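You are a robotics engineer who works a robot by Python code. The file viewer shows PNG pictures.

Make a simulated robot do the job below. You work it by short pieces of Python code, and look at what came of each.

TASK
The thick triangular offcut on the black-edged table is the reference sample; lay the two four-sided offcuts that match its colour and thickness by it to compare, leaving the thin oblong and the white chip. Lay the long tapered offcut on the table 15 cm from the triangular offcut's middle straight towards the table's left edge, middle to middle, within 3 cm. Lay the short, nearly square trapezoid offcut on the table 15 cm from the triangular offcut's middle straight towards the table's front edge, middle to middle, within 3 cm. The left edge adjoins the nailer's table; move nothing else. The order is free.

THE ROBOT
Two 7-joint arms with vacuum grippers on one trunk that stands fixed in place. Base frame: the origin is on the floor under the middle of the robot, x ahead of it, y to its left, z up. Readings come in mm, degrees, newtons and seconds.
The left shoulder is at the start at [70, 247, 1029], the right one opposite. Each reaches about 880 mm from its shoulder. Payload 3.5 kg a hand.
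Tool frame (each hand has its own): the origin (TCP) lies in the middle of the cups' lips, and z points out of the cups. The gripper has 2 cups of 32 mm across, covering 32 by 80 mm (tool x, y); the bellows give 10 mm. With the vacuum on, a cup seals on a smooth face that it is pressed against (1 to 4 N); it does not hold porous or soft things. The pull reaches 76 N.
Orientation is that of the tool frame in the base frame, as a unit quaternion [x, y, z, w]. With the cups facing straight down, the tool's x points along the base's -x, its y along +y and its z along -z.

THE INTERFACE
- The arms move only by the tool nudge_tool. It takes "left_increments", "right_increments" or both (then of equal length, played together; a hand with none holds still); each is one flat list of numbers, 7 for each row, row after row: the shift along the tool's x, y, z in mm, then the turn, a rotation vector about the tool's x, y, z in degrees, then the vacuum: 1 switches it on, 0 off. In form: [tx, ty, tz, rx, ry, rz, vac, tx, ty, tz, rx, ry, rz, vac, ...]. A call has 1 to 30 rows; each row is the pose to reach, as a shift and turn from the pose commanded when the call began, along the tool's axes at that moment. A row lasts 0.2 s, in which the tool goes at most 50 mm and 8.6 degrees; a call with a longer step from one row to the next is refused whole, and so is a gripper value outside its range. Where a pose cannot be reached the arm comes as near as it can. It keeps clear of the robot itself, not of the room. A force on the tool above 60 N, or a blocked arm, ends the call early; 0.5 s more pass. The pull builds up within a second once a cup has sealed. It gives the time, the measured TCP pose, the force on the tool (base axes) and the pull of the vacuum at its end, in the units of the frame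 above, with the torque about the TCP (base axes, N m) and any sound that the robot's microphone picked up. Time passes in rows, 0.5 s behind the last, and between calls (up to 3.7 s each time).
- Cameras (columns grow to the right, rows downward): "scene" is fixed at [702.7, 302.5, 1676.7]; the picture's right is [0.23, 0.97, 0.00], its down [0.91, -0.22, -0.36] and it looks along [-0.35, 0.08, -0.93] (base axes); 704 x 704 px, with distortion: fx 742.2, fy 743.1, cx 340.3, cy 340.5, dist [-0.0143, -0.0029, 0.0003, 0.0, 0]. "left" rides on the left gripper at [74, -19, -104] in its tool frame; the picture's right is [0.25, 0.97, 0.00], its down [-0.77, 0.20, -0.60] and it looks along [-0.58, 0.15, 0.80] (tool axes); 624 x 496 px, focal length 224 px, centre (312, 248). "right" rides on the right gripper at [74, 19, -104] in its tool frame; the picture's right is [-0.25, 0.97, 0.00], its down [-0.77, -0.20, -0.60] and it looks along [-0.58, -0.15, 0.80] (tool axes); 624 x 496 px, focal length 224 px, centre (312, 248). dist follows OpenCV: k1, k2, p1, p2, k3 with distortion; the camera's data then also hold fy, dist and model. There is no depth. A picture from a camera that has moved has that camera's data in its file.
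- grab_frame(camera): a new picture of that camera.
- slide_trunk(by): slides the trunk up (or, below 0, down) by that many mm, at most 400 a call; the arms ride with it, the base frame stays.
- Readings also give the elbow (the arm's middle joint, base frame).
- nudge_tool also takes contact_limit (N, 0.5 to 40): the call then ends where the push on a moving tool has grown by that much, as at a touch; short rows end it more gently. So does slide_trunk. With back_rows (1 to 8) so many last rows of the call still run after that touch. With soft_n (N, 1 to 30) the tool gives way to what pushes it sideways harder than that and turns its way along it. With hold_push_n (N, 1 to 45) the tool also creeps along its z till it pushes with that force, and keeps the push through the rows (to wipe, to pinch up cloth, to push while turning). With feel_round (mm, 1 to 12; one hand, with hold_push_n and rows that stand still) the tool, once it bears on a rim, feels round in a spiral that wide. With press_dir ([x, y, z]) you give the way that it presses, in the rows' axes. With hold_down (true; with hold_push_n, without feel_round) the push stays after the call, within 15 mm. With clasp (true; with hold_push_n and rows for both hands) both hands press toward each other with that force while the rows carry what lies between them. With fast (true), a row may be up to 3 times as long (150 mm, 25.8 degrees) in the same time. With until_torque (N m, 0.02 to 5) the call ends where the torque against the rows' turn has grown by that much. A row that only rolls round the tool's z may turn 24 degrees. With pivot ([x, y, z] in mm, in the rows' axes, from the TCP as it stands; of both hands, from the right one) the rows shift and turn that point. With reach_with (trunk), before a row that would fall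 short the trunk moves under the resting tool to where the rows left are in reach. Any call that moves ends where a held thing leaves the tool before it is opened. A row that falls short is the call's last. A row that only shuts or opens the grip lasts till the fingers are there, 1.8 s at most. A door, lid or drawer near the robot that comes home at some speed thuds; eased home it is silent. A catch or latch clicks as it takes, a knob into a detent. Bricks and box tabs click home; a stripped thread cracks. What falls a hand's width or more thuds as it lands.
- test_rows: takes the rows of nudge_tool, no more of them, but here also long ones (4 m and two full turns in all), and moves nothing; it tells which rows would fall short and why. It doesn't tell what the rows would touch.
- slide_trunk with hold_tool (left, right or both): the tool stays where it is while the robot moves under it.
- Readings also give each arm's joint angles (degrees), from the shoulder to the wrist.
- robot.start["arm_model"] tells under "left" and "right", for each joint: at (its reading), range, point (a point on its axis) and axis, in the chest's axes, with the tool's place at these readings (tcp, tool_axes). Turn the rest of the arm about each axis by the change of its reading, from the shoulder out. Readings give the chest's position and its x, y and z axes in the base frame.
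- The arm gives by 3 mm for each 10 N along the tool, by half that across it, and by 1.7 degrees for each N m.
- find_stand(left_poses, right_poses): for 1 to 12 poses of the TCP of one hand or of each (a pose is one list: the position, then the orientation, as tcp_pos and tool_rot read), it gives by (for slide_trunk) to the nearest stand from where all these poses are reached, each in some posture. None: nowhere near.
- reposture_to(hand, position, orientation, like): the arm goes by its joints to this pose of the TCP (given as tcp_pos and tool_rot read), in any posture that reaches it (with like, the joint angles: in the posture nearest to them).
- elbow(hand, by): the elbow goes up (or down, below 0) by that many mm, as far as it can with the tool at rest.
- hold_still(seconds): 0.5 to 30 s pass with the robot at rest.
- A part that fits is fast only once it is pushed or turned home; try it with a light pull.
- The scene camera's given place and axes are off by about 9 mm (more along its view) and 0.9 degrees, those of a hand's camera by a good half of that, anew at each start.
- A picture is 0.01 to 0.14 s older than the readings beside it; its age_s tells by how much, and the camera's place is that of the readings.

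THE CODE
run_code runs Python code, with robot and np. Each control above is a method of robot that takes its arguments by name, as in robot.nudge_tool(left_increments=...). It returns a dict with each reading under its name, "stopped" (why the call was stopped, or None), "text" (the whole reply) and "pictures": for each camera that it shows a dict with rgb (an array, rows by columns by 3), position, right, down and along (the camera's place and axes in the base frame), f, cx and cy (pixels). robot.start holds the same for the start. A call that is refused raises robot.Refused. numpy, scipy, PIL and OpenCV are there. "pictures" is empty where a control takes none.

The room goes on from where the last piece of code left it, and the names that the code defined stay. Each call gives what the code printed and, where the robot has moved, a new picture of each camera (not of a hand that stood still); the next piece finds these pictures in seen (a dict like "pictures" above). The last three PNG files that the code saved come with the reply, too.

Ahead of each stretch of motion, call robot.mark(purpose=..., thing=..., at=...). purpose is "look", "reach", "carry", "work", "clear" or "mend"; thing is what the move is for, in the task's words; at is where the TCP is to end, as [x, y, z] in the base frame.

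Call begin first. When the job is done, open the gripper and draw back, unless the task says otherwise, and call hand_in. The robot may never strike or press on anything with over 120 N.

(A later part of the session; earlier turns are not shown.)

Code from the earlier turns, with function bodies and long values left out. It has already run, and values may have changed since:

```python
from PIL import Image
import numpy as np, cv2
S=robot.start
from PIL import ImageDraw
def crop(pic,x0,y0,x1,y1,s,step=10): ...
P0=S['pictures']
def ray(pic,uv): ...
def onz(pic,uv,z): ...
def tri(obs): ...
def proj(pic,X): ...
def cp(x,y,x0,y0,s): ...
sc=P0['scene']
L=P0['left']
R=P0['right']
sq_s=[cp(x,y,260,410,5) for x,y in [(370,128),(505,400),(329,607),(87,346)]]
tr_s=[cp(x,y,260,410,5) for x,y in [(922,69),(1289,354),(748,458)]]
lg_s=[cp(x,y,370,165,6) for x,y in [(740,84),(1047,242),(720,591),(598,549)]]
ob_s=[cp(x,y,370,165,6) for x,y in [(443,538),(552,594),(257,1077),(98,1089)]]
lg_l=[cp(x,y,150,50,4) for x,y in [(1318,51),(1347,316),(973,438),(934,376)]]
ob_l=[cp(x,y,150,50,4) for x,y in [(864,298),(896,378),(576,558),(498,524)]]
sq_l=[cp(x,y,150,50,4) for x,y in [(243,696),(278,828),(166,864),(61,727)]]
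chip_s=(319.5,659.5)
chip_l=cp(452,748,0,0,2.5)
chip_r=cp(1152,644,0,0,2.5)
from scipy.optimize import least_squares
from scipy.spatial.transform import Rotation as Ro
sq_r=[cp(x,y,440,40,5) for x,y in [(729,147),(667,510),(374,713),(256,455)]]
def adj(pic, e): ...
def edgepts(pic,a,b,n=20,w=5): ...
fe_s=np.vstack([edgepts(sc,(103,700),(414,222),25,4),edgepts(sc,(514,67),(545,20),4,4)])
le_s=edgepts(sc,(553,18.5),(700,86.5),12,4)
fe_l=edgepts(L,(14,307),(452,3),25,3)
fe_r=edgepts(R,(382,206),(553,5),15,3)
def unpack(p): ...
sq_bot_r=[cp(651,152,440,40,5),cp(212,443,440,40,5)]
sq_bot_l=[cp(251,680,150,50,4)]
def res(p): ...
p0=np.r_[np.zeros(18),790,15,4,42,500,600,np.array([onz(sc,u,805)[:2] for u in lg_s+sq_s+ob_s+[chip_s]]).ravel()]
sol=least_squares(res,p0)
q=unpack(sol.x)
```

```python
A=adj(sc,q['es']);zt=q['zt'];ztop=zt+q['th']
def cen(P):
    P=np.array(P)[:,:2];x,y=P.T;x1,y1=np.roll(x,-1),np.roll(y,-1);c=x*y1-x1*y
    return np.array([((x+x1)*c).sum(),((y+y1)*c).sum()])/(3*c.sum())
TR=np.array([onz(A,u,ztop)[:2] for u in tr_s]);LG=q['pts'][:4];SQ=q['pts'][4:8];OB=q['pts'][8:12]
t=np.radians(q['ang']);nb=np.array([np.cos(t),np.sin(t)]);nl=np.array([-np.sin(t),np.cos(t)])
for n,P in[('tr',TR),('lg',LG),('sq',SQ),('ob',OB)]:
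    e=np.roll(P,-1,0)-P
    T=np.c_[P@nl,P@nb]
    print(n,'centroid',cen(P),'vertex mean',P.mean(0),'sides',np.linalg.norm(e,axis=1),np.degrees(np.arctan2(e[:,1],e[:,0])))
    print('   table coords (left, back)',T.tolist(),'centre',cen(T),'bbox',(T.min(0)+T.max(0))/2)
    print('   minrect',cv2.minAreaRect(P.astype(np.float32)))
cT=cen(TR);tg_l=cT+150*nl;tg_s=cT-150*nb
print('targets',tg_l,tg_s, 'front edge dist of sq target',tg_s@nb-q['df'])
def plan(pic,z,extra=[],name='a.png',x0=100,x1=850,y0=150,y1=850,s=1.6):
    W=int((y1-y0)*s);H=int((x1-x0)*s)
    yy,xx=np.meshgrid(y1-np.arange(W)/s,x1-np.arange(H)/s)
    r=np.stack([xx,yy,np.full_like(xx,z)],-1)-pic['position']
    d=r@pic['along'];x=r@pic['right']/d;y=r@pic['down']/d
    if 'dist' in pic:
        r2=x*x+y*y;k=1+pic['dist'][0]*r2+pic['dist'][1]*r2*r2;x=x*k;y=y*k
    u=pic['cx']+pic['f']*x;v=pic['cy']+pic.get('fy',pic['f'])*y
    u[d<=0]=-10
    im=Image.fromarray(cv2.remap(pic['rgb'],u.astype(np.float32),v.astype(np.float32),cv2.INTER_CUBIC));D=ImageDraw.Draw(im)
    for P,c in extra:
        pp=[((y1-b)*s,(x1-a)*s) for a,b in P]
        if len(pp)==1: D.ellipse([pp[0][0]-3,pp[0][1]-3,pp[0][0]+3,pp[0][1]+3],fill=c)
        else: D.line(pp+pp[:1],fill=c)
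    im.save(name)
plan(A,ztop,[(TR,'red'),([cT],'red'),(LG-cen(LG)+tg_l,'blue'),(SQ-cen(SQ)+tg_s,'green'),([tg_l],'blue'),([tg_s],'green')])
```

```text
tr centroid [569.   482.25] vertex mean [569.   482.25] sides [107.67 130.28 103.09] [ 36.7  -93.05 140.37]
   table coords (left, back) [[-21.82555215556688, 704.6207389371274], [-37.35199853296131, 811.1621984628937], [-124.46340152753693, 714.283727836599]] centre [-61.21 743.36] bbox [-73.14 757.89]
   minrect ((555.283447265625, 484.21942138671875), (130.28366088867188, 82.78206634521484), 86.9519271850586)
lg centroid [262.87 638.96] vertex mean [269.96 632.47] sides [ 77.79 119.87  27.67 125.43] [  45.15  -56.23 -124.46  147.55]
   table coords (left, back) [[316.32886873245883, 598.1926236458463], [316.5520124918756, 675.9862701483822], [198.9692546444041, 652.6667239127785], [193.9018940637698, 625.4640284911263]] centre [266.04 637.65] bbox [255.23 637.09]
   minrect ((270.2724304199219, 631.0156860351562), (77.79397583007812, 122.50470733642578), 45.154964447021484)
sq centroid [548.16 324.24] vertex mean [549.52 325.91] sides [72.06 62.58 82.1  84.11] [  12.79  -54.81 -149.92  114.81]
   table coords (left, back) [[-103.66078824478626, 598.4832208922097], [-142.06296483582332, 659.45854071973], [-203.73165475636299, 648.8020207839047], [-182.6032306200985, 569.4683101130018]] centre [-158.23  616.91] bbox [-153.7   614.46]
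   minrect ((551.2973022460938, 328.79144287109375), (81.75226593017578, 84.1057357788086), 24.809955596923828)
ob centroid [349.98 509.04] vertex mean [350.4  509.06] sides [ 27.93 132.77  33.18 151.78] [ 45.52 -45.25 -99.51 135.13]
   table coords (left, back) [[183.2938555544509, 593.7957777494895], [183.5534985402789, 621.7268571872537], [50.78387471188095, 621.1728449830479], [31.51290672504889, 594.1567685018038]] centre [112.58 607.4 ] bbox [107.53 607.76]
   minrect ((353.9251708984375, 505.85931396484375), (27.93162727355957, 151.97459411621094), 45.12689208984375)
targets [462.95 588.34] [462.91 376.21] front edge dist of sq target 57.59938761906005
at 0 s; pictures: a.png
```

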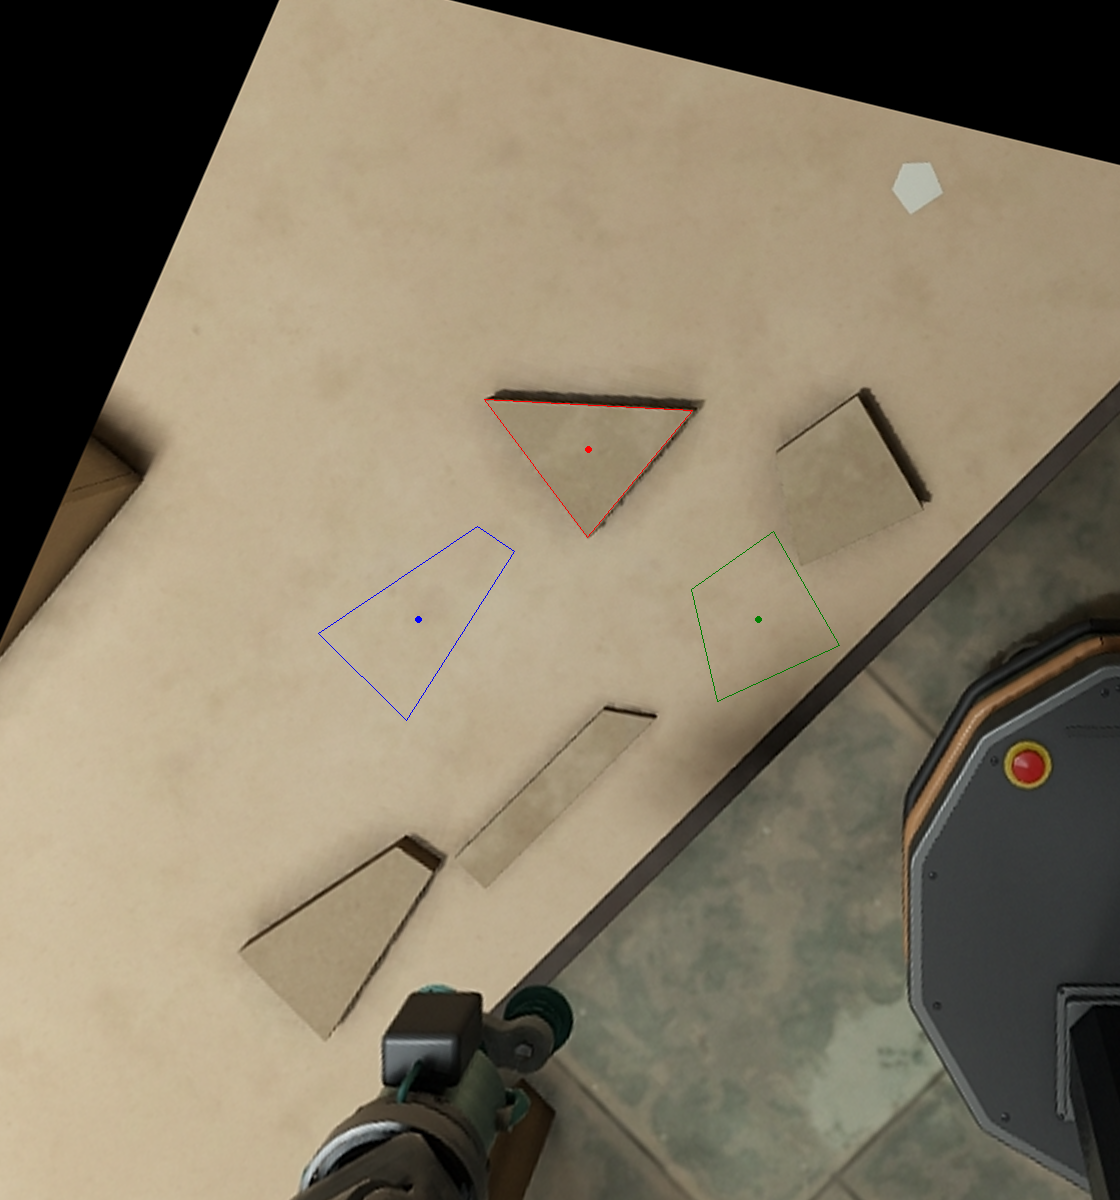

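```python
def margin(P,c,ang):
    P=np.array(P);u=np.array([np.cos(np.radians(ang)),np.sin(np.radians(ang))])
    return min(cv2.pointPolygonTest(P.astype(np.float32),tuple(map(float,c+s*24*u)),True) for s in(-1,1))-16
from scipy.optimize import minimize
for n,P in[('lg',LG),('sq',SQ)]:
    for ang in range(30,190,10):
        r=minimize(lambda c:-margin(P,c,ang)+.02*np.linalg.norm(c-cen(P)),cen(P),method='Nelder-Mead')
        print(n,ang,round(margin(P,cen(P),ang),1),r.x-cen(P),round(margin(P,r.x,ang),1))
def boxc(P,i):
    e=P[(i+1)%len(P)]-P[i];e/=np.linalg.norm(e);M=np.array([e,[-e[1],e[0]]]);T=P@M.T
    return (T.min(0)+T.max(0))/2@M-cen(P)
for n,P in[('tr',TR),('lg',LG),('sq',SQ)]: print(n,[boxc(P,i) for i in range(len(P))])
def Rdown(yaw): return Ro.from_euler('z',yaw,degrees=True)*Ro.from_quat([0,1,0,0])
def pose(p,yaw): return [*map(float,p),*map(float,Rdown(yaw).as_quat())]
print(robot.find_stand(left_poses=[pose([*cen(LG),800],45),pose([*tg_l,800],45),pose([*cen(SQ),800],70),pose([*tg_s,800],70),pose([*cen(SQ),800],-20),pose([*tg_s,800],-20)]))
```

```text
lg 30 -12.2 [-24.06  21.74] -4.3
lg 40 -12.1 [-26.34  25.18] -4.2
lg 50 -12.2 [-25.82  25.91] -4.2
lg 60 -12.4 [-22.37  23.75] -4.4
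lg 70 -11.9 [-18.65  21.28] -3.9
lg 80 -10.6 [-14.77  18.56] -2.9
lg 90 -8.7 [-10.84  15.68] -1.3
lg 100 -6.1 [-7.   12.72] 0.8
lg 110 -3.0 [-3.35  9.78] 3.4
lg 120 0.5 [-0.    6.95] 6.3
lg 130 4.3 [-0.48  3.92] 7.4
lg 140 5.1 [-3.43  0.95] 7.4
lg 150 1.2 [-6.54 -0.31] 6.8
lg 160 -2.4 [-9.47  2.96] 3.8
lg 170 -5.6 [-12.52   6.54] 1.2
lg 180 -8.2 [-15.59  10.33] -1.0
sq 30 -3.8 [ 11.41 -16.69] -0.4
sq 40 -3.0 [  9.03 -13.33] -0.4
sq 50 -1.6 [ 6.36 -9.45] 0.2
sq 60 0.5 [ 3.52 -5.21] 1.5
sq 70 0.2 [ 0.11 -2.23] 2.4
sq 80 -1.8 [-4.69 -3.56] 0.7
sq 90 -3.0 [-9.36 -4.78] -0.5
sq 100 -3.6 [-13.75  -5.85] -1.0
sq 110 -3.9 [-17.73  -6.73] -0.8
sq 120 -4.2 [-17.65  -6.02] -0.6
sq 130 -3.9 [-13.79  -3.84] -0.3
sq 140 -2.8 [-9.5  -1.53] 0.6
sq 150 -1.0 [-4.94  0.83] 2.2
sq 160 1.4 [-0.23  3.17] 4.2
sq 170 0.4 [2.99 0.7 ] 3.4
sq 180 -1.7 [ 5.38 -4.07] 1.5
tr [array([17.85, -7.52]), array([-13.71,   1.97]), array([17.82,  7.88])]
lg [array([ 7.4 , -7.95]), array([ -4.13, -12.46]), array([9.87, 3.76]), array([10.25,  5.82])]
sq [array([ 4.26, -3.93]), array([-4.63,  3.6 ]), array([-1.78,  6.03]), array([3.14, 4.55])]
{'stopped': None, 'text': 'by: 0.0', 'by': 0.0, 'pictures': {}}
at 0 s; pictures: scene
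```

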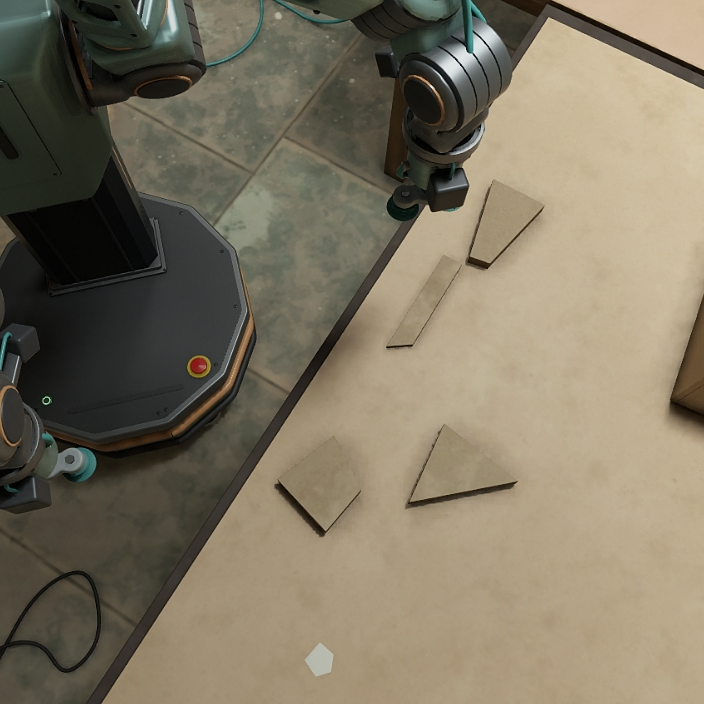

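```python
from scipy.spatial.transform import Slerp
cmd={'left':[np.array(S['left_tcp_pos'],float),Ro.from_quat(S['left_tool_rot'])]}
def rows_from(poses,vac,base=None):
    p0,R0=base or cmd['left'];out=[]
    if np.isscalar(vac): vac=[vac]*len(poses)
    for (p,Rr),v in zip(poses,vac):
        out+= [*R0.inv().apply(np.array(p)-p0),*np.degrees((R0.inv()*Rr).as_rotvec()),v]
    return [float(x) for x in out]
def bez(ctrl,R1,step=38,astep=7,base=None,nmin=3,turn=(0,1)):
    p0,R0=base or cmd['left'];C=np.array([p0]+[np.array(c,float) for c in ctrl])
    ts=np.linspace(0,1,400);pts=[]
    for t in ts:
        Q=C.copy()
        while len(Q)>1: Q=Q[:-1]*(1-t)+Q[1:]*t
        pts.append(Q[0])
    pts=np.array(pts);s=np.r_[0,np.cumsum(np.linalg.norm(np.diff(pts,axis=0),axis=1))]
    sl=Slerp([0,1],Ro.concatenate([R0,R1]))
    for n in range(nmin,31):
        u=np.arange(n+1)/n;e=.35*u+.65*(3*u*u-2*u**3)
        P=np.array([np.interp(e*s[-1],s,pts[:,k]) for k in range(3)]).T
        Rs=sl(np.clip((e-turn[0])/(turn[1]-turn[0]),0,1))
        da=max(np.degrees((Rs[i].inv()*Rs[i+1]).magnitude()) for i in range(n))
        if np.linalg.norm(np.diff(P,axis=0),axis=1).max()<=step and da<=astep: break
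    return [(P[i],Rs[i]) for i in range(1,n+1)]
def show(r):
    print(r['stopped'],'|',{k:r[k] for k in r if k.startswith('left_') or k in('clock','chest position')})
    ex=[l for l in r['text'].split('\n') if not l.startswith(('left_','right_','chest','trunk','clock'))]
    if ex: print(ex)
def go(poses,vac,**kw):
    r=robot.nudge_tool(left_increments=rows_from(poses,vac),**kw)
    if r['stopped']: cmd['left']=[np.array(r['left_tcp_pos'],float),poses[-1][1]]
    else: cmd['left']=[np.array(poses[-1][0],float),poses[-1][1]]
    show(r);return r
gl=cen(LG)+np.array([-3.5,3.5]);gs=cen(SQ)+np.array([0,3.])
print(margin(LG,gl,135.5),margin(SQ,gs,161))
ol=gl-cen(LG);os_=gs-cen(SQ)
route=[([*gl,860],45.5),([*gl,800],45.5),([*gl,860],45.5),([*(tg_l+ol),860],45.5),([*(tg_l+ol),800],45.5),([*(tg_l+ol),860],45.5),([*gs,860],71),([*gs,800],71),([*gs,850],71),([*(tg_s+os_),850],71),([*(tg_s+os_),800],71),([*(tg_s+os_),950],71)]
print(robot.test_rows(left_increments=rows_from([(p,Rdown(y)) for p,y in route],0))['text'])
```

```text
5.45417957714314 4.0587478160217785
every row is in reach
at 0 s; pictures: scene
```

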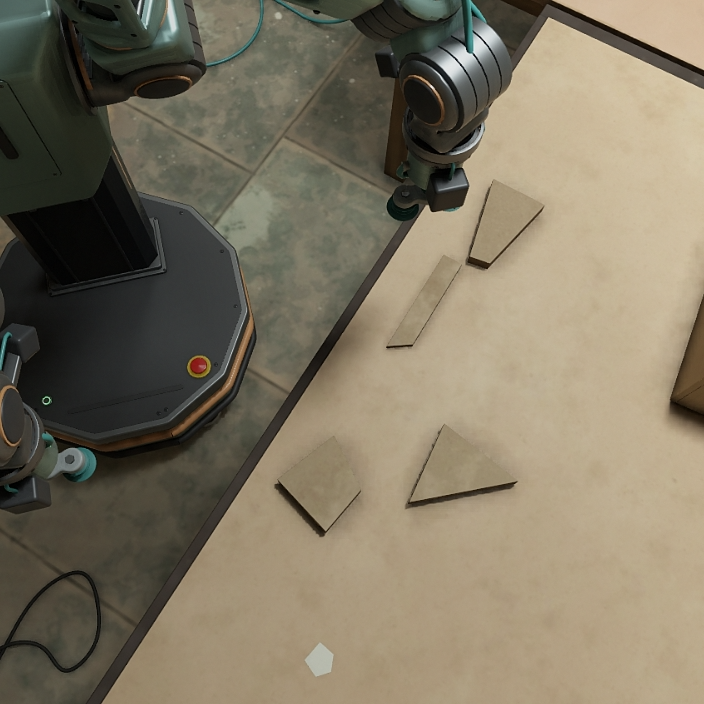

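```python
gl=cen(LG)+np.array([-2,2.3]);print(margin(LG,gl,135.5))
robot.mark(purpose="reach",thing="long tapered offcut",at=[float(gl[0]),float(gl[1]),float(ztop)])
r=go(bez([[*gl,950],[*gl,860]],Rdown(45.5)),0)
```

```text
7.283292965231631
None | {'clock': 2.4, 'left_tcp_pos': [260.6, 640.3, 861.1], 'left_tool_rot': [-0.387, 0.922, 0.001, 0.0], 'left_wrist_force': [-0.4, -0.3, 0.6], 'left_wrist_torque': [0.0, -0.04, -0.02], 'left_pull': 0.0, 'left_joint angles': [148.4, 23.7, -69.9, 111.7, -26.4, -32.6, -9.7], 'left_elbow': [245.3, 416.9, 1294.3], 'chest position': [0.3, 0.8, 1029.6]}
["left joints allow a turn about the tool's z of: [170.0, -190.0]"]
at 2 s; pictures: scene, left
```

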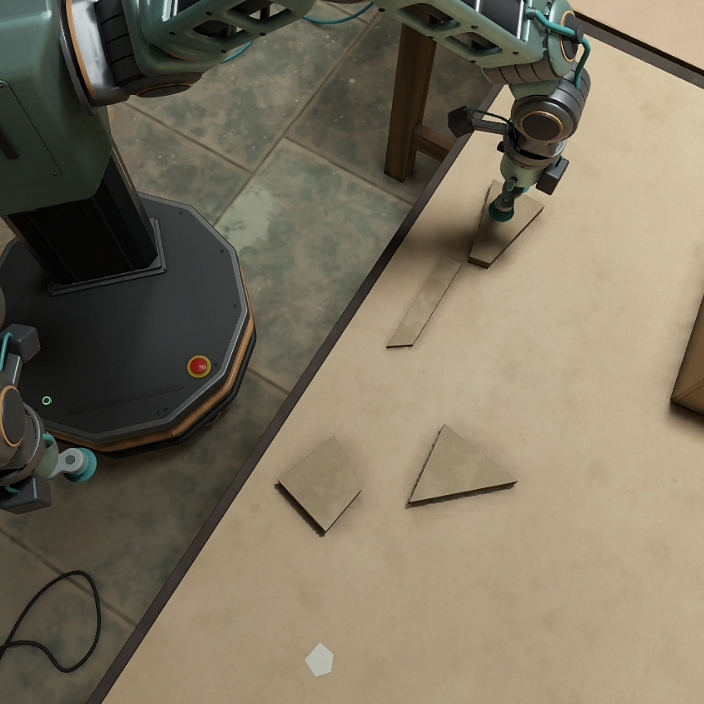

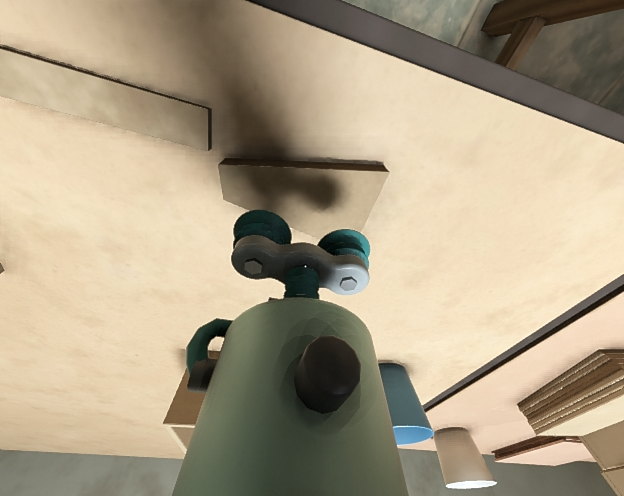

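```python
L1=seen['left'];S1=seen['scene'];r1=r
l1=adj(L1,q['el'])
print([proj(l1,[*p,ztop]) for p in LG])
crop(L1,190,90,410,260,6).save('a.png')
crop(L1,380,260,624,496,5).save('b.png')
```

```text
[array([389.6, 167.1]), array([351.06, 248.93]), array([221.75, 195.41]), array([215.39, 159.1 ])]
at 2 s; pictures: a.png, b.png
```

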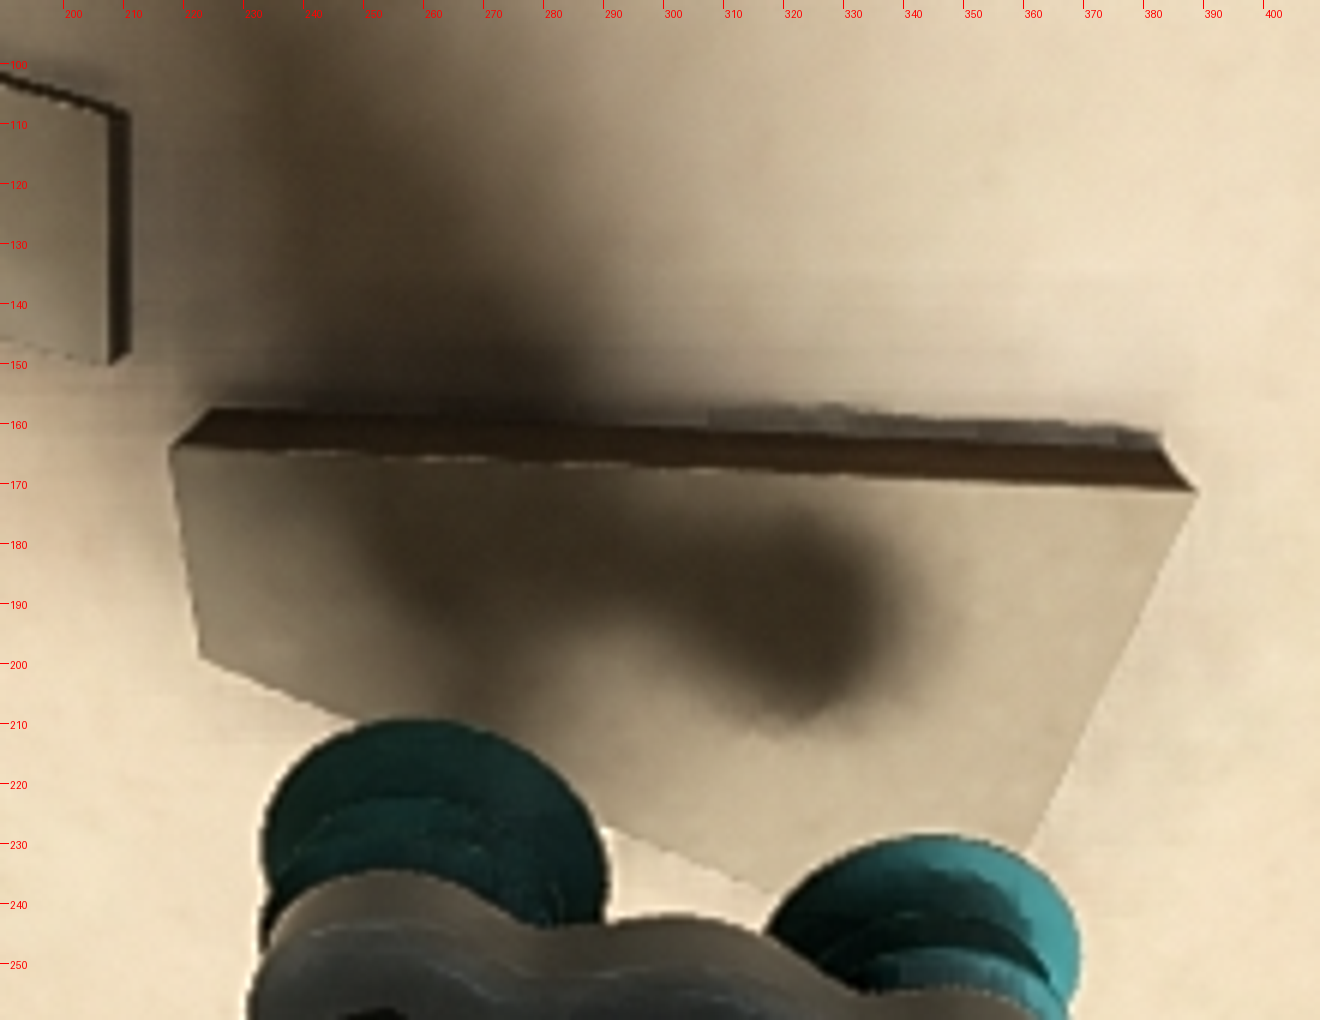

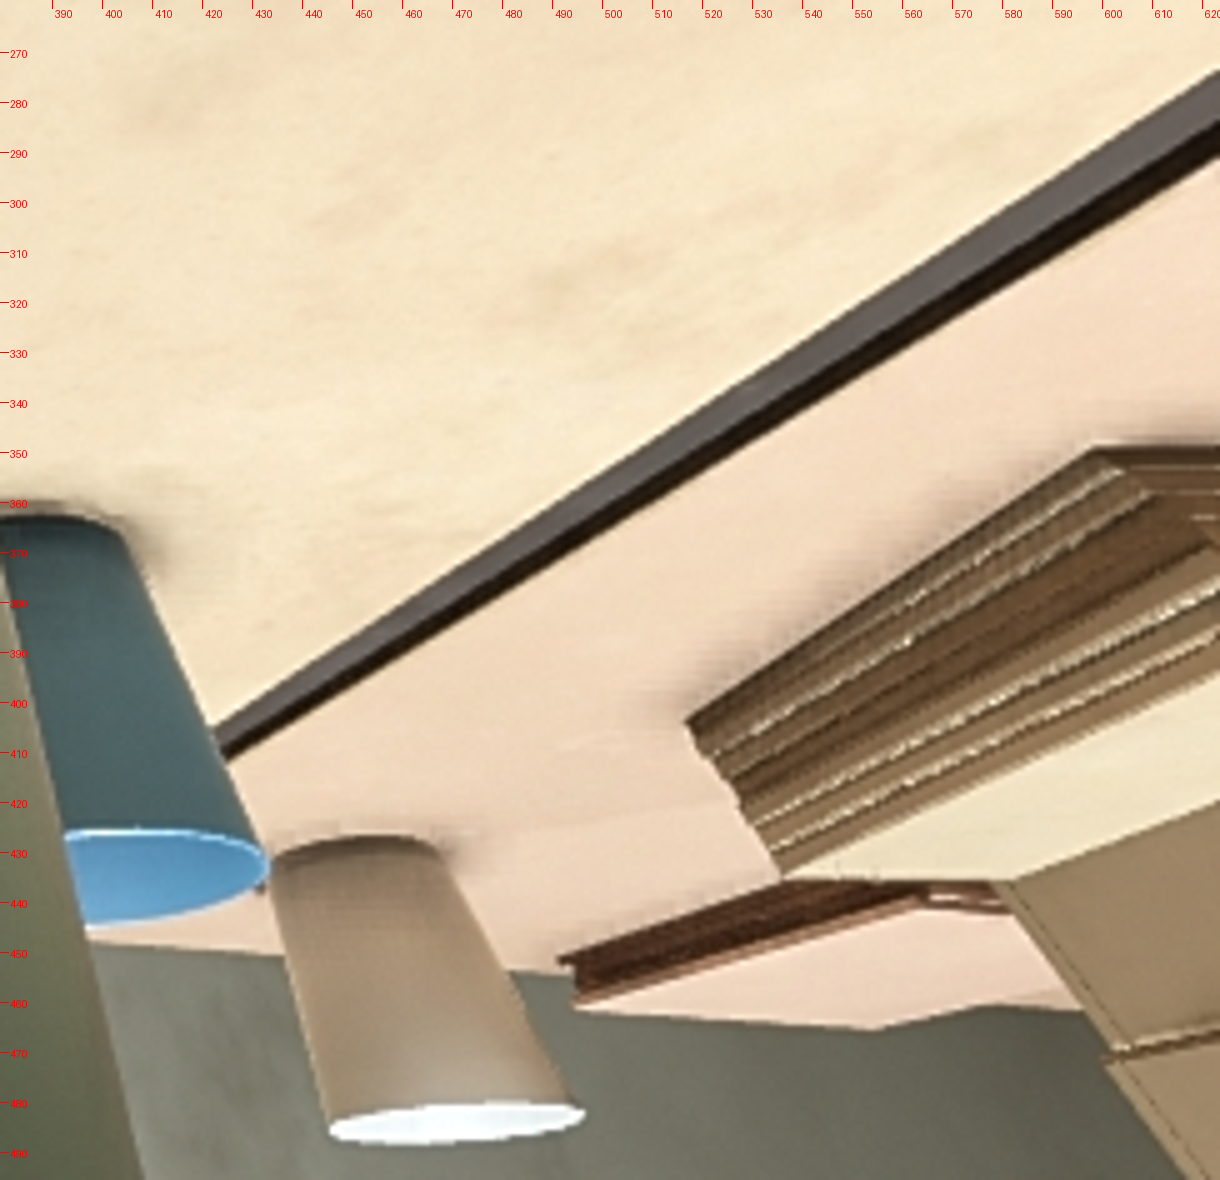

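```python
extra_obs=[] # (pic, camkey, point index, 'top'/'bot'/'obt', uv)
for i,lev,xy in[(0,'top',(1198,492)),(2,'top',(201,657)),(3,'top',(170,448)),(3,'bot',(211,408)),(0,'bot',(1160,447)),(8,'obt',(108,119)),(9,'obt',(108,366)),(8,'bot',(131,112)),(9,'bot',(131,352))]:
    extra_obs.append((L1,'el',i,lev,cp(*xy,190,90,6)))
fe_l1=edgepts(L1,(262,5),(620,142),15,5);le_l1=edgepts(L1,(430,400),(620,275.5),10,2.5)
def res2(p):
    q=unpack(p);o=list(res(p));zt=q['zt']
    for pic,k,i,lev,uv in extra_obs:
        z=zt+{'top':q['th'],'bot':0,'obt':q['tho']}[lev]
        o.extend((proj(adj(pic,q[k]),[*q['pts'][i],z])-uv)/.7)
    t=np.radians(q['ang']);nb=np.array([np.cos(t),np.sin(t)]);nl=np.array([-np.sin(t),np.cos(t)])
    l=adj(L1,q['el'])
    o.extend([(onz(l,u,zt)[:2]@nb-q['df'])/2 for u in fe_l1[::2]])
    o.extend([(onz(l,u,zt)[:2]@nl-q['dl'])/6 for u in le_l1[::2]])
    return np.array(o)
sol2=least_squares(res2,sol.x,loss='soft_l1');q2=unpack(sol2.x);print(sol2.cost,q2);print(sol2.fun[130:])
print(np.sqrt(np.diag(np.linalg.inv(sol2.jac.T@sol2.jac)))[:28])
# cups overlay
def overlay(pic,e,r,name,box=(200,150,400,300),s=6,polys=[]):
    l=adj(pic,e);im=crop(pic,*box,s);D=ImageDraw.Draw(im)
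    Rt=Ro.from_quat(r['left_tool_rot']);p=np.array(r['left_tcp_pos'])
    def pl(X,c): 
        pp=[tuple((proj(l,x)-box[:2]+.5)*s) for x in X];D.line(pp+pp[:1],fill=c)
    for sy in(-24,24): pl([p+Rt.apply([16*np.cos(a),sy+16*np.sin(a),0]) for a in np.linspace(0,6.283,40)],'yellow')
    for X in polys: pl(X,'red')
    im.save(name)
overlay(L1,q2['el'],r1,'a.png',polys=[[[*p,q2['zt']+q2['th']] for p in q2['pts'][:4]]])
```

```text
10.954989659198187 {'es': array([ 0.14, -0.27, -0.16, -0.06,  0.6 ,  0.24]), 'el': array([ 3.58,  1.54, -3.71, -0.07,  0.06,  0.1 ]), 'er': array([-0.19, -2.1 ,  2.92, -0.05, -0.08, -0.3 ]), 'zt': np.float64(784.4856149295008), 'th': np.float64(16.88527303755518), 'tho': np.float64(7.293546640157472), 'ang': np.float64(44.94610829085491), 'df': np.float64(537.0250286177803), 'dl': np.float64(641.1768570098192), 'pts': array([[197.14, 651.29],
       [252.5 , 706.9 ],
       [319.86, 606.28],
       [303.96, 583.61],
       [496.25, 352.31],
       [566.97, 368.22],
       [603.24, 316.77],
       [531.76, 275.38],
       [288.78, 553.93],
       [308.27, 573.23],
       [402.63, 478.42],
       [397.12, 445.4 ],
       [734.94, 278.2 ]])}
[-0.51 -0.24  0.52  0.03 -0.18 -0.2   0.19 -0.08  0.31  0.48 -0.13 -0.17
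  0.27  0.28 -0.12 -0.19 -0.25  0.09  0.06  0.08  0.06  0.06  0.05  0.04
  0.06  0.01  0.13  0.    0.   -0.06 -0.09]
[4.31 4.14 4.36 0.24 0.27 0.24 1.26 2.34 2.89 0.18 0.18 0.2  2.27 2.74
 3.24 0.25 0.27 0.31 3.93 0.53 0.84 0.22 1.36 3.07 1.05 1.55 1.32 1.8 ]
at 2 s; pictures: a.png
```

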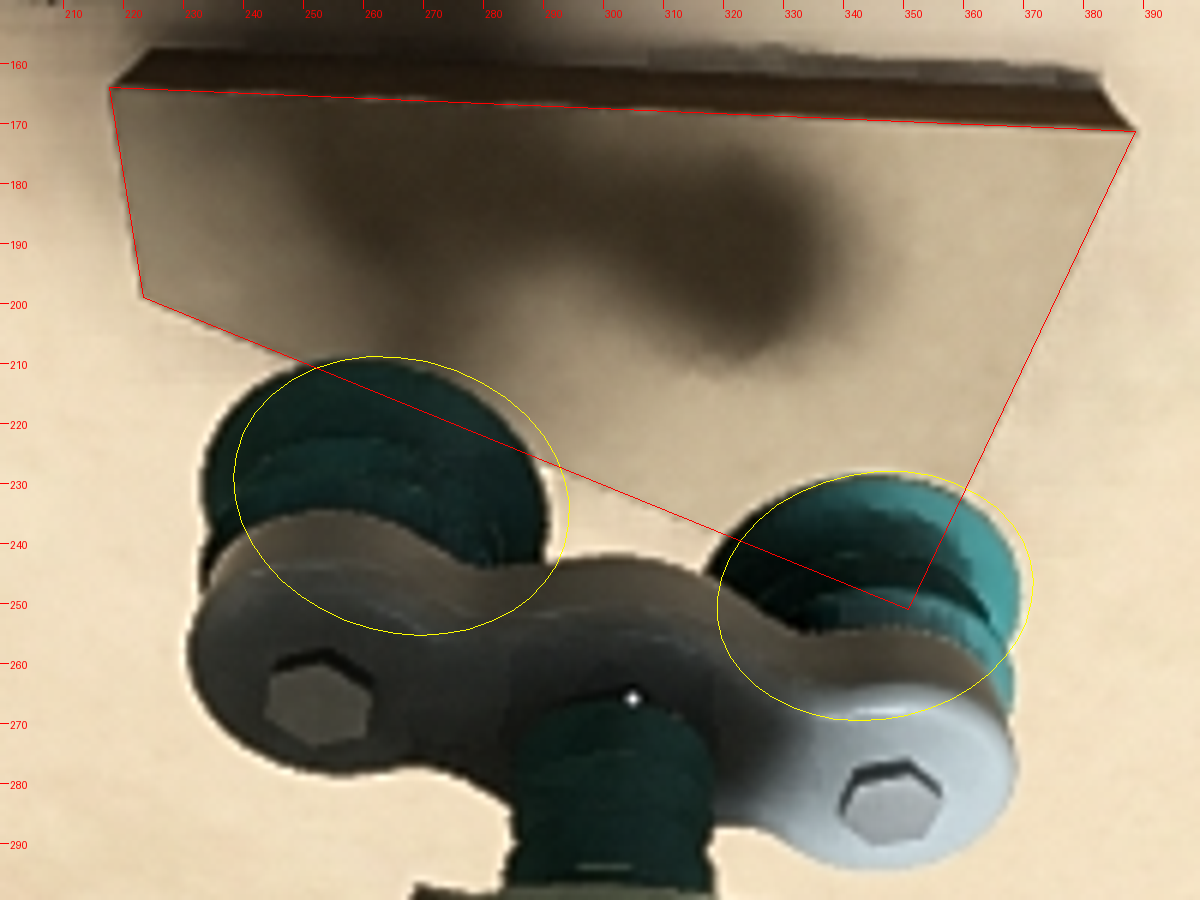

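```python
from scipy.ndimage import map_coordinates
def cup_pts(pic,cens,arcs):
    g=pic['rgb'][:,:,0].astype(np.float32);out=[]
    for k,(c,arc) in enumerate(zip(cens,arcs)):
        for a in np.radians(np.linspace(*arc,8)):
            rr=np.arange(15,36,.1);pr=map_coordinates(g,[c[1]-rr*np.sin(a),c[0]+rr*np.cos(a)],order=1)
            i=np.argmax(np.convolve(np.gradient(pr),np.ones(9),'same'))
            out.append((k,(c[0]+rr[i]*np.cos(a),c[1]-rr[i]*np.sin(a))))
    return out
cupsL=cup_pts(L,[(262,233),(344,250)],[(0,175),(5,155)])
def cupres(e):
    l=adj(L,e);Rt=Ro.from_quat(S['left_tool_rot']);p=np.array(S['left_tcp_pos']);o=[]
    for k,uv in cupsL:
        a,d=ray(l,uv);a=Rt.inv().apply(a-p);d=Rt.inv().apply(d);X=a+d*(-.5-a[2])/d[2]
        o.append(np.hypot(X[0],X[1]-(-24,24)[k])-16)
    return np.array(o)
def res3(p): return np.r_[res2(p),cupres(p[6:12])/1.0]
sol3=least_squares(res3,sol2.x,loss='soft_l1');q3=unpack(sol3.x);print(sol3.cost,q3);print(cupres(q3['el']))
print(np.sqrt(np.diag(np.linalg.inv(sol3.jac.T@sol3.jac)))[:28])
overlay(L1,q3['el'],r1,'a.png',polys=[[[*p,q3['zt']+q3['th']] for p in q3['pts'][:4]]])
print(cen(q3['pts'][:4]),cen(q3['pts'][4:8]),margin(q3['pts'][:4],gl,135.5))
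```

```text
12.2179450317177 {'es': array([ 1.58, -1.45,  1.55, -0.16,  0.51,  0.14]), 'el': array([ 4.75, -0.48, -1.93, -0.05,  0.  , -0.05]), 'er': array([-0.07, -3.09,  4.26, -0.04, -0.07, -0.42]), 'zt': np.float64(781.862469099776), 'th': np.float64(16.934496889055712), 'tho': np.float64(7.300259028655017), 'ang': np.float64(45.04544784541707), 'df': np.float64(536.7869686273302), 'dl': np.float64(639.9823874952436), 'pts': array([[196.14, 651.05],
       [251.45, 706.75],
       [318.91, 606.36],
       [303.03, 583.63],
       [495.83, 352.74],
       [566.64, 368.78],
       [603.07, 317.32],
       [531.58, 275.75],
       [287.91, 553.9 ],
       [307.38, 573.25],
       [401.92, 478.74],
       [396.49, 445.66],
       [735.06, 278.91]])}
[ 0.02 -0.08 -0.1  -0.17 -0.4  -0.32 -0.31  0.41 -0.17 -0.2   0.02 -0.07
  0.17  0.32  0.05  0.21]
[4.31 4.17 3.83 0.23 0.26 0.21 0.54 0.46 1.34 0.14 0.16 0.13 2.18 2.82
 2.55 0.25 0.27 0.34 2.02 0.53 0.83 0.18 1.07 2.81 0.55 0.99 0.94 1.28]
[260.19 643.51] [547.9  326.96] 5.155007487385653
at 2 s; pictures: a.png
```

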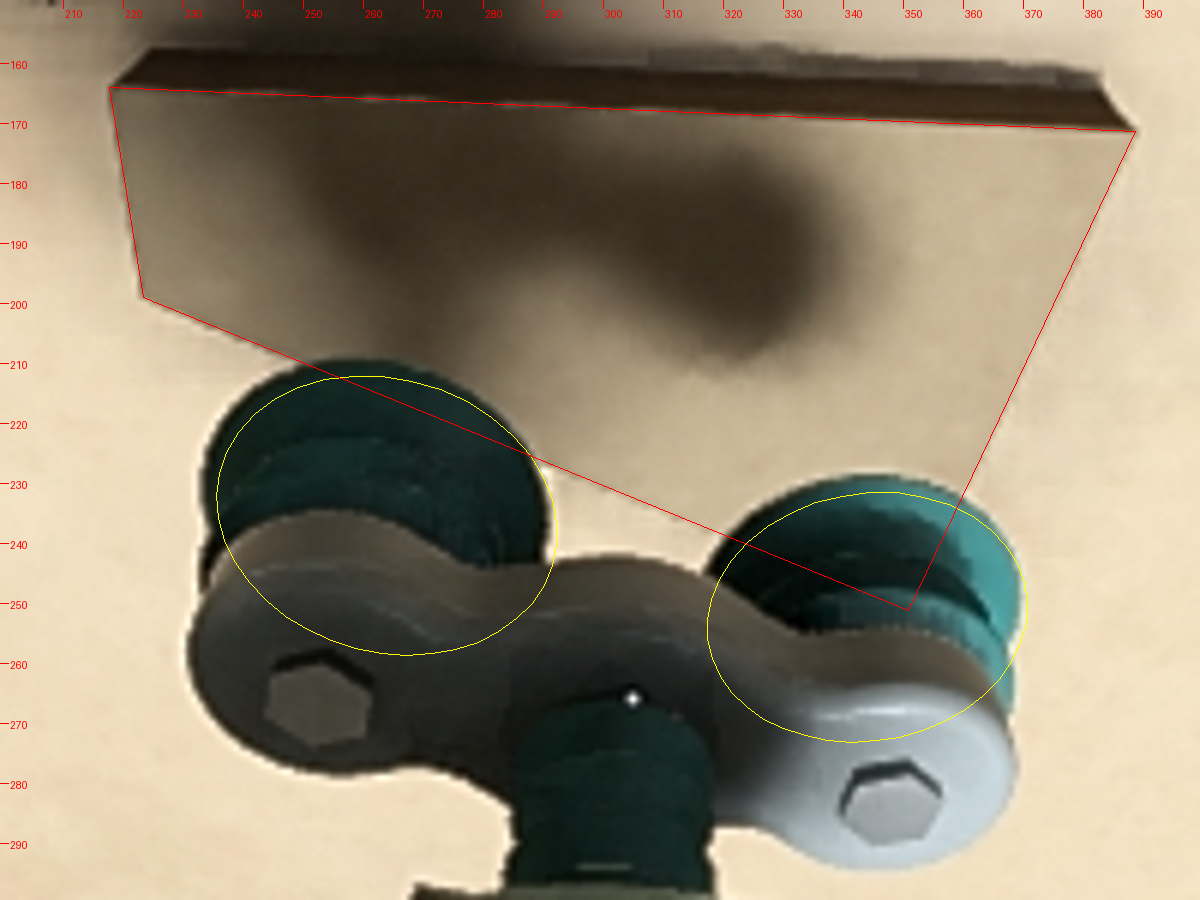

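```python
for pic,rr in[(L,S),(L1,r1)]:
    Rt=Ro.from_quat(rr['left_tool_rot']);p=np.array(rr['left_tcp_pos'])
    print(Rt.inv().apply(pic['position']-p),Rt.inv().apply(pic['along'])*100,Rt.inv().apply(pic['right'])*100, pic['position'])
```

```text
[  72.09  -19.   -104.64] [-58.19  15.42  79.86] [25.47 96.7  -0.13] [ 261.7  467.1 1127.9]
[  74.22  -20.04 -103.99] [-58.54  15.19  79.63] [25.22 96.77  0.09] [223.  573.1 965. ]
at 2 s; pictures: none, as the robot has not moved
```

```python
alg=np.array([-.5848,.1518,.7968]);rgt=np.array([.2514,.9679,0]);
Ltool=dict(L);Ltool.update(position=np.array([74.,-19,-104]),right=rgt,along=alg,down=np.cross(alg,rgt))
def cupres(e):
    l=adj(Ltool,e);o=[]
    for k,uv in cupsL:
        X=onz(l,uv,-.5);o.append(np.hypot(X[0],X[1]-(-24,24)[k])-16)
    return np.array(o)
sol3=least_squares(res3,sol2.x,loss='soft_l1');q3=unpack(sol3.x);print(sol3.cost,{k:v for k,v in q3.items() if k!='pts'})
LG=q3['pts'][:4];SQ=q3['pts'][4:8];ztop=q3['zt']+q3['th']
gl=cen(LG)+np.array([-2,2.3]);print(gl,cen(LG),ztop,margin(LG,gl,135.5))
```

```text
11.663754645110643 {'es': array([ 0.97, -0.29,  0.13, -0.11,  0.59,  0.14]), 'el': array([ 4.53,  1.24, -2.31,  0.02,  0.07, -0.  ]), 'er': array([ 0.27, -2.4 ,  4.2 , -0.05, -0.06, -0.38]), 'zt': np.float64(782.4388234242784), 'th': np.float64(16.933930691482647), 'tho': np.float64(7.38408213031334), 'ang': np.float64(45.045262046443824), 'df': np.float64(537.6068854045832), 'dl': np.float64(641.371563523148)}
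[258.77 646.82] [260.77 644.52] 799.372754115761 7.62308301895256
at 2 s; pictures: none, as the robot has not moved
```

```python
Rl=Rdown(45.5)
r=go(bez([[*gl,835],[*gl,ztop+9]],Rl,step=22),0)
r=go([(np.array([*gl,z]),Rl) for z in ztop+np.array([5,1,-2,-5,-8,-11])],1,contact_limit=5)
```

```text
None | {'clock': 3.8, 'left_tcp_pos': [258.3, 648.0, 808.9], 'left_tool_rot': [-0.387, 0.922, 0.001, 0.0], 'left_wrist_force': [-0.4, 0.0, -0.1], 'left_wrist_torque': [0.01, -0.02, 0.04], 'left_pull': 0.1, 'left_joint angles': [143.7, 29.5, -66.3, 110.4, -25.3, -26.6, -10.3], 'left_elbow': [257.8, 443.4, 1262.3], 'chest position': [0.3, 1.0, 1029.6]}
["left joints allow a turn about the tool's z of: [170.0, -190.0]"]
stopped in row 5 (left hand): the force on the tool changed by as much as was asked; the commanded pose now lies on the row's line, as far along as the tool got | {'clock': 5.3, 'left_tcp_pos': [258.4, 645.8, 798.0], 'left_tool_rot': [-0.387, 0.922, 0.0, 0.0], 'left_wrist_force': [0.0, -0.7, 0.3], 'left_wrist_torque': [-0.02, 0.0, 0.01], 'left_pull': 75.4, 'left_joint angles': [142.7, 30.5, -65.4, 110.3, -25.0, -25.4, -10.3], 'left_elbow': [259.3, 453.0, 1255.7], 'chest position': [0.1, 0.5, 1029.5]}
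["left joints allow a turn about the tool's z of: [170.0, -190.0]", "stopped in row 5 (left hand): the force on the tool changed by as much as was asked; the commanded pose now lies on the row's line, as far along as the tool got"]
at 5 s; pictures: scene, left
```

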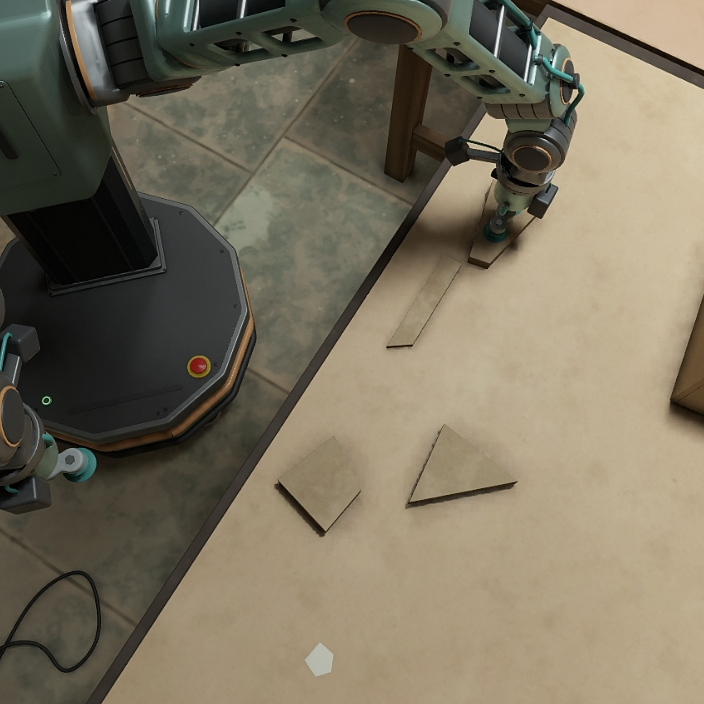

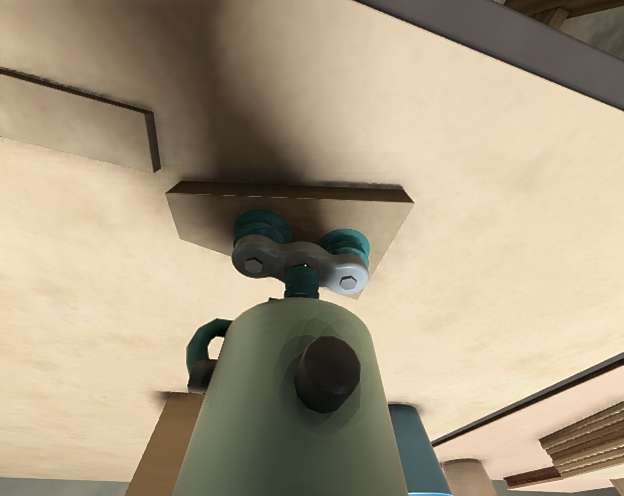

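```python
L2=seen['left'];r2=r
A=adj(sc,q3['es']);TR=np.array([onz(A,u,ztop)[:2] for u in tr_s]);cT=cen(TR)
t=np.radians(q3['ang']);nb=np.array([np.cos(t),np.sin(t)]);nl=np.array([-np.sin(t),np.cos(t)])
tg_l=cT+150*nl;tg_s=cT-150*nb;print(cT,tg_l,tg_s)
zg=798.;cmd['left'][0]=np.array([*gl,zg])
pl=tg_l+gl-cen(LG)
robot.mark(purpose="carry",thing="long tapered offcut",at=[float(pl[0]),float(pl[1]),zg])
path=bez([[*gl,860],[*gl,885],[*pl,885],[*pl,860],[*pl,zg+9]],Rl,step=30)
print(np.array([p for p,_ in path]))
r=go(path,1)
```

```text
[569.59 486.6 ] [463.44 592.58] [463.61 380.45]
[[258.87 646.79 809.04]
 [260.56 646.36 825.67]
 [269.41 644.09 844.78]
 [288.98 639.08 859.2 ]
 [314.46 632.55 867.41]
 [342.44 625.38 871.31]
 [371.18 618.01 871.88]
 [399.31 610.8  869.31]
 [425.33 604.13 863.09]
 [446.77 598.64 851.69]
 [458.65 595.6  834.5 ]
 [461.29 594.92 818.04]
 [461.44 594.88 807.  ]]
None | {'clock': 8.4, 'left_tcp_pos': [462.2, 596.4, 805.4], 'left_tool_rot': [-0.387, 0.922, 0.001, 0.0], 'left_wrist_force': [0.6, 0.7, -1.4], 'left_wrist_torque': [0.0, 0.0, 0.01], 'left_pull': 75.7, 'left_joint angles': [132.6, 23.1, -41.0, 91.3, -20.8, -37.3, 14.8], 'left_elbow': [323.0, 406.1, 1229.6], 'chest position': [0.3, 0.7, 1029.6]}
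["left joints allow a turn about the tool's z of: [210.0, -200.0]"]
at 8 s; pictures: scene, left
```

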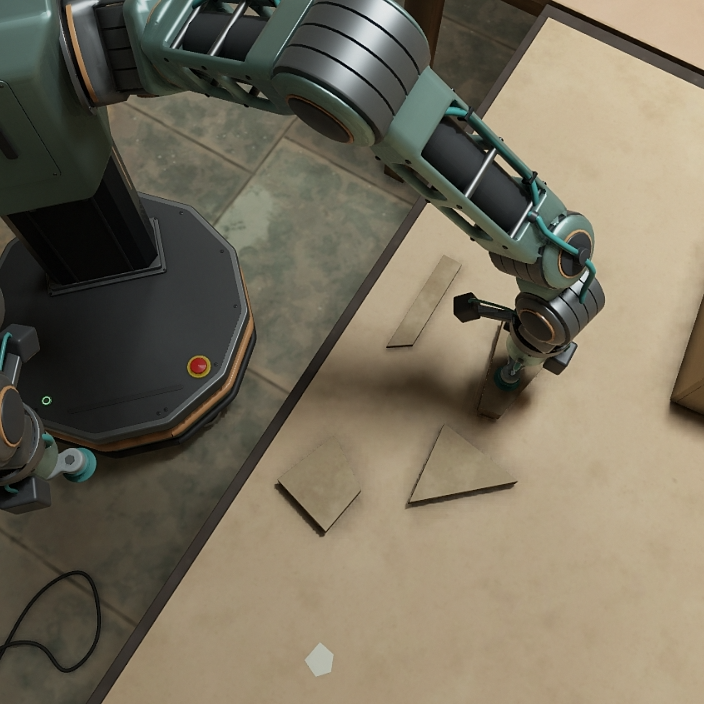

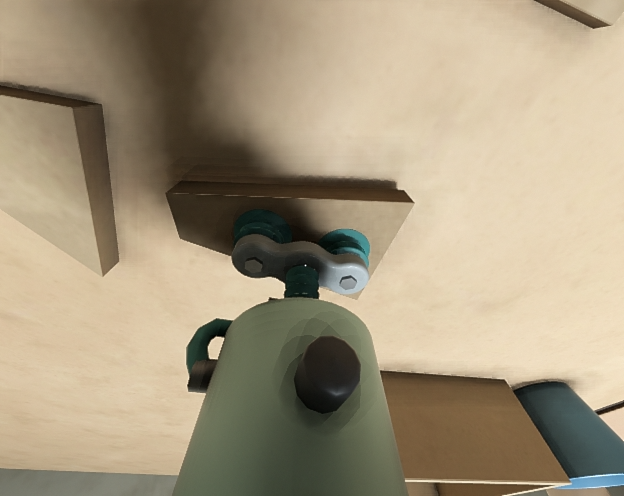

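```python
L3=seen['left'];l3=adj(L3,q3['el'])
print(TR, onz(l3,(73.5,107),ztop),onz(l3,(102.5,276),ztop))
r=go([(np.array([*pl,z]),Rl) for z in zg+np.array([5,2,-1,-4,-7])],1,contact_limit=4)
```

```text
[[513.93 487.02]
 [600.86 551.98]
 [594.   420.79]] [513.75 488.03 799.37] [601.88 552.95 799.37]
stopped in row 4 (left hand): the force on the tool changed by as much as was asked; the commanded pose now lies on the row's line, as far along as the tool got | {'clock': 9.7, 'left_tcp_pos': [461.9, 595.0, 798.8], 'left_tool_rot': [-0.387, 0.922, 0.0, 0.0], 'left_wrist_force': [0.2, -0.6, -0.3], 'left_wrist_torque': [0.0, -0.02, 0.01], 'left_pull': 75.5, 'left_joint angles': [131.8, 23.5, -40.6, 91.3, -20.7, -36.5, 14.8], 'left_elbow': [325.0, 408.7, 1223.9], 'chest position': [0.2, 0.6, 1029.5]}
["left joints allow a turn about the tool's z of: [210.0, -200.0]", "stopped in row 4 (left hand): the force on the tool changed by as much as was asked; the commanded pose now lies on the row's line, as far along as the tool got"]
at 10 s; pictures: scene, left
```

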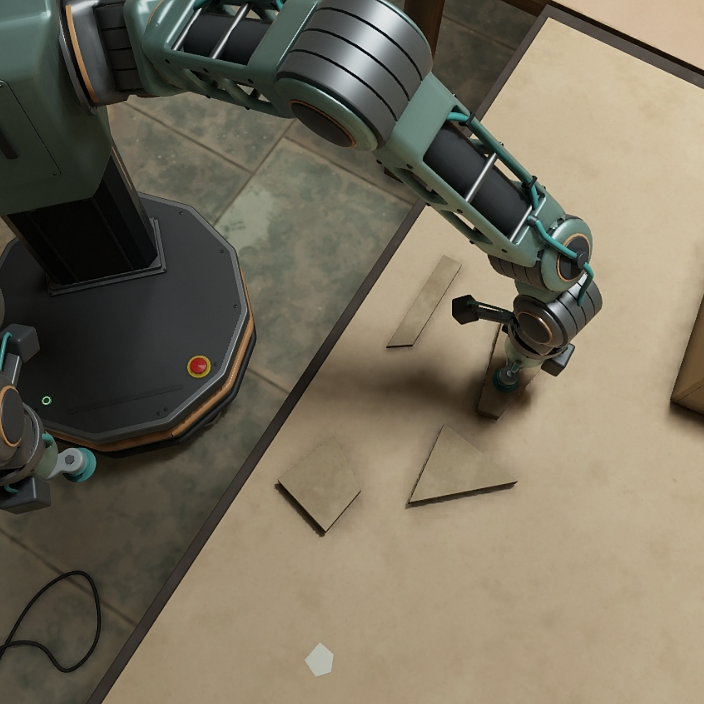

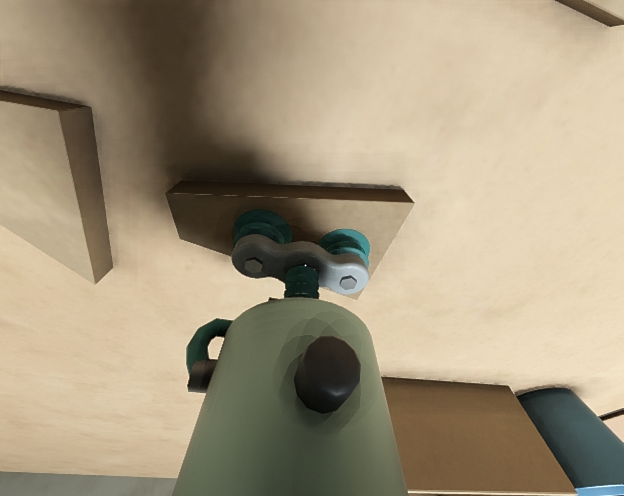

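```python
cmd['left'][0]=np.array([*pl,798.3])
robot.mark(purpose="clear",thing="long tapered offcut",at=[float(pl[0]),float(pl[1]),825.])
r=go([(np.array([*pl,z]),Rl) for z in (798.3,798.3,798.3,806,825)],0)
best=max(((margin(SQ,cen(SQ)+np.array([dx,dy]),a),dx,dy,a) for dx in np.arange(-4,4,.5) for dy in np.arange(-2,7,.5) for a in range(156,168)))
print(best)
gs=cen(SQ)+np.array(best[1:3]);Rs=Rdown(best[3]-90)
if r['left_pull']<2 and r['left_wrist_force'][2]>-1.0:
    robot.mark(purpose="reach",thing="short, nearly square trapezoid offcut",at=[float(gs[0]),float(gs[1]),float(ztop)])
    r=go(bez([[*pl,885],[*gs,905],[*gs,845]],Rs,step=42),0)
```

```text
None | {'clock': 11.4, 'left_tcp_pos': [461.1, 595.1, 823.9], 'left_tool_rot': [-0.387, 0.922, 0.0, 0.0], 'left_wrist_force': [-0.3, -0.2, 0.4], 'left_wrist_torque': [-0.03, 0.03, 0.0], 'left_pull': 0.1, 'left_joint angles': [134.9, 22.2, -41.9, 91.7, -20.7, -39.3, 14.8], 'left_elbow': [313.1, 399.1, 1241.7], 'chest position': [0.3, 1.1, 1029.5]}
["left joints allow a turn about the tool's z of: [210.0, -200.0]"]
(5.187394532337251, np.float64(1.5), np.float64(4.0), 163)
None | {'clock': 13.9, 'left_tcp_pos': [550.8, 331.7, 844.9], 'left_tool_rot': [-0.594, 0.805, 0.003, 0.0], 'left_wrist_force': [0.1, 0.5, 0.4], 'left_wrist_torque': [-0.02, -0.02, -0.03], 'left_pull': 0.1, 'left_joint angles': [138.6, 2.2, -13.1, 100.7, -8.6, -38.1, 66.9], 'left_elbow': [328.3, 264.5, 1278.1], 'chest position': [0.4, 1.0, 1029.6]}
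["left joints allow a turn about the tool's z of: [200.0, -120.0]"]
at 14 s; pictures: scene, left
```

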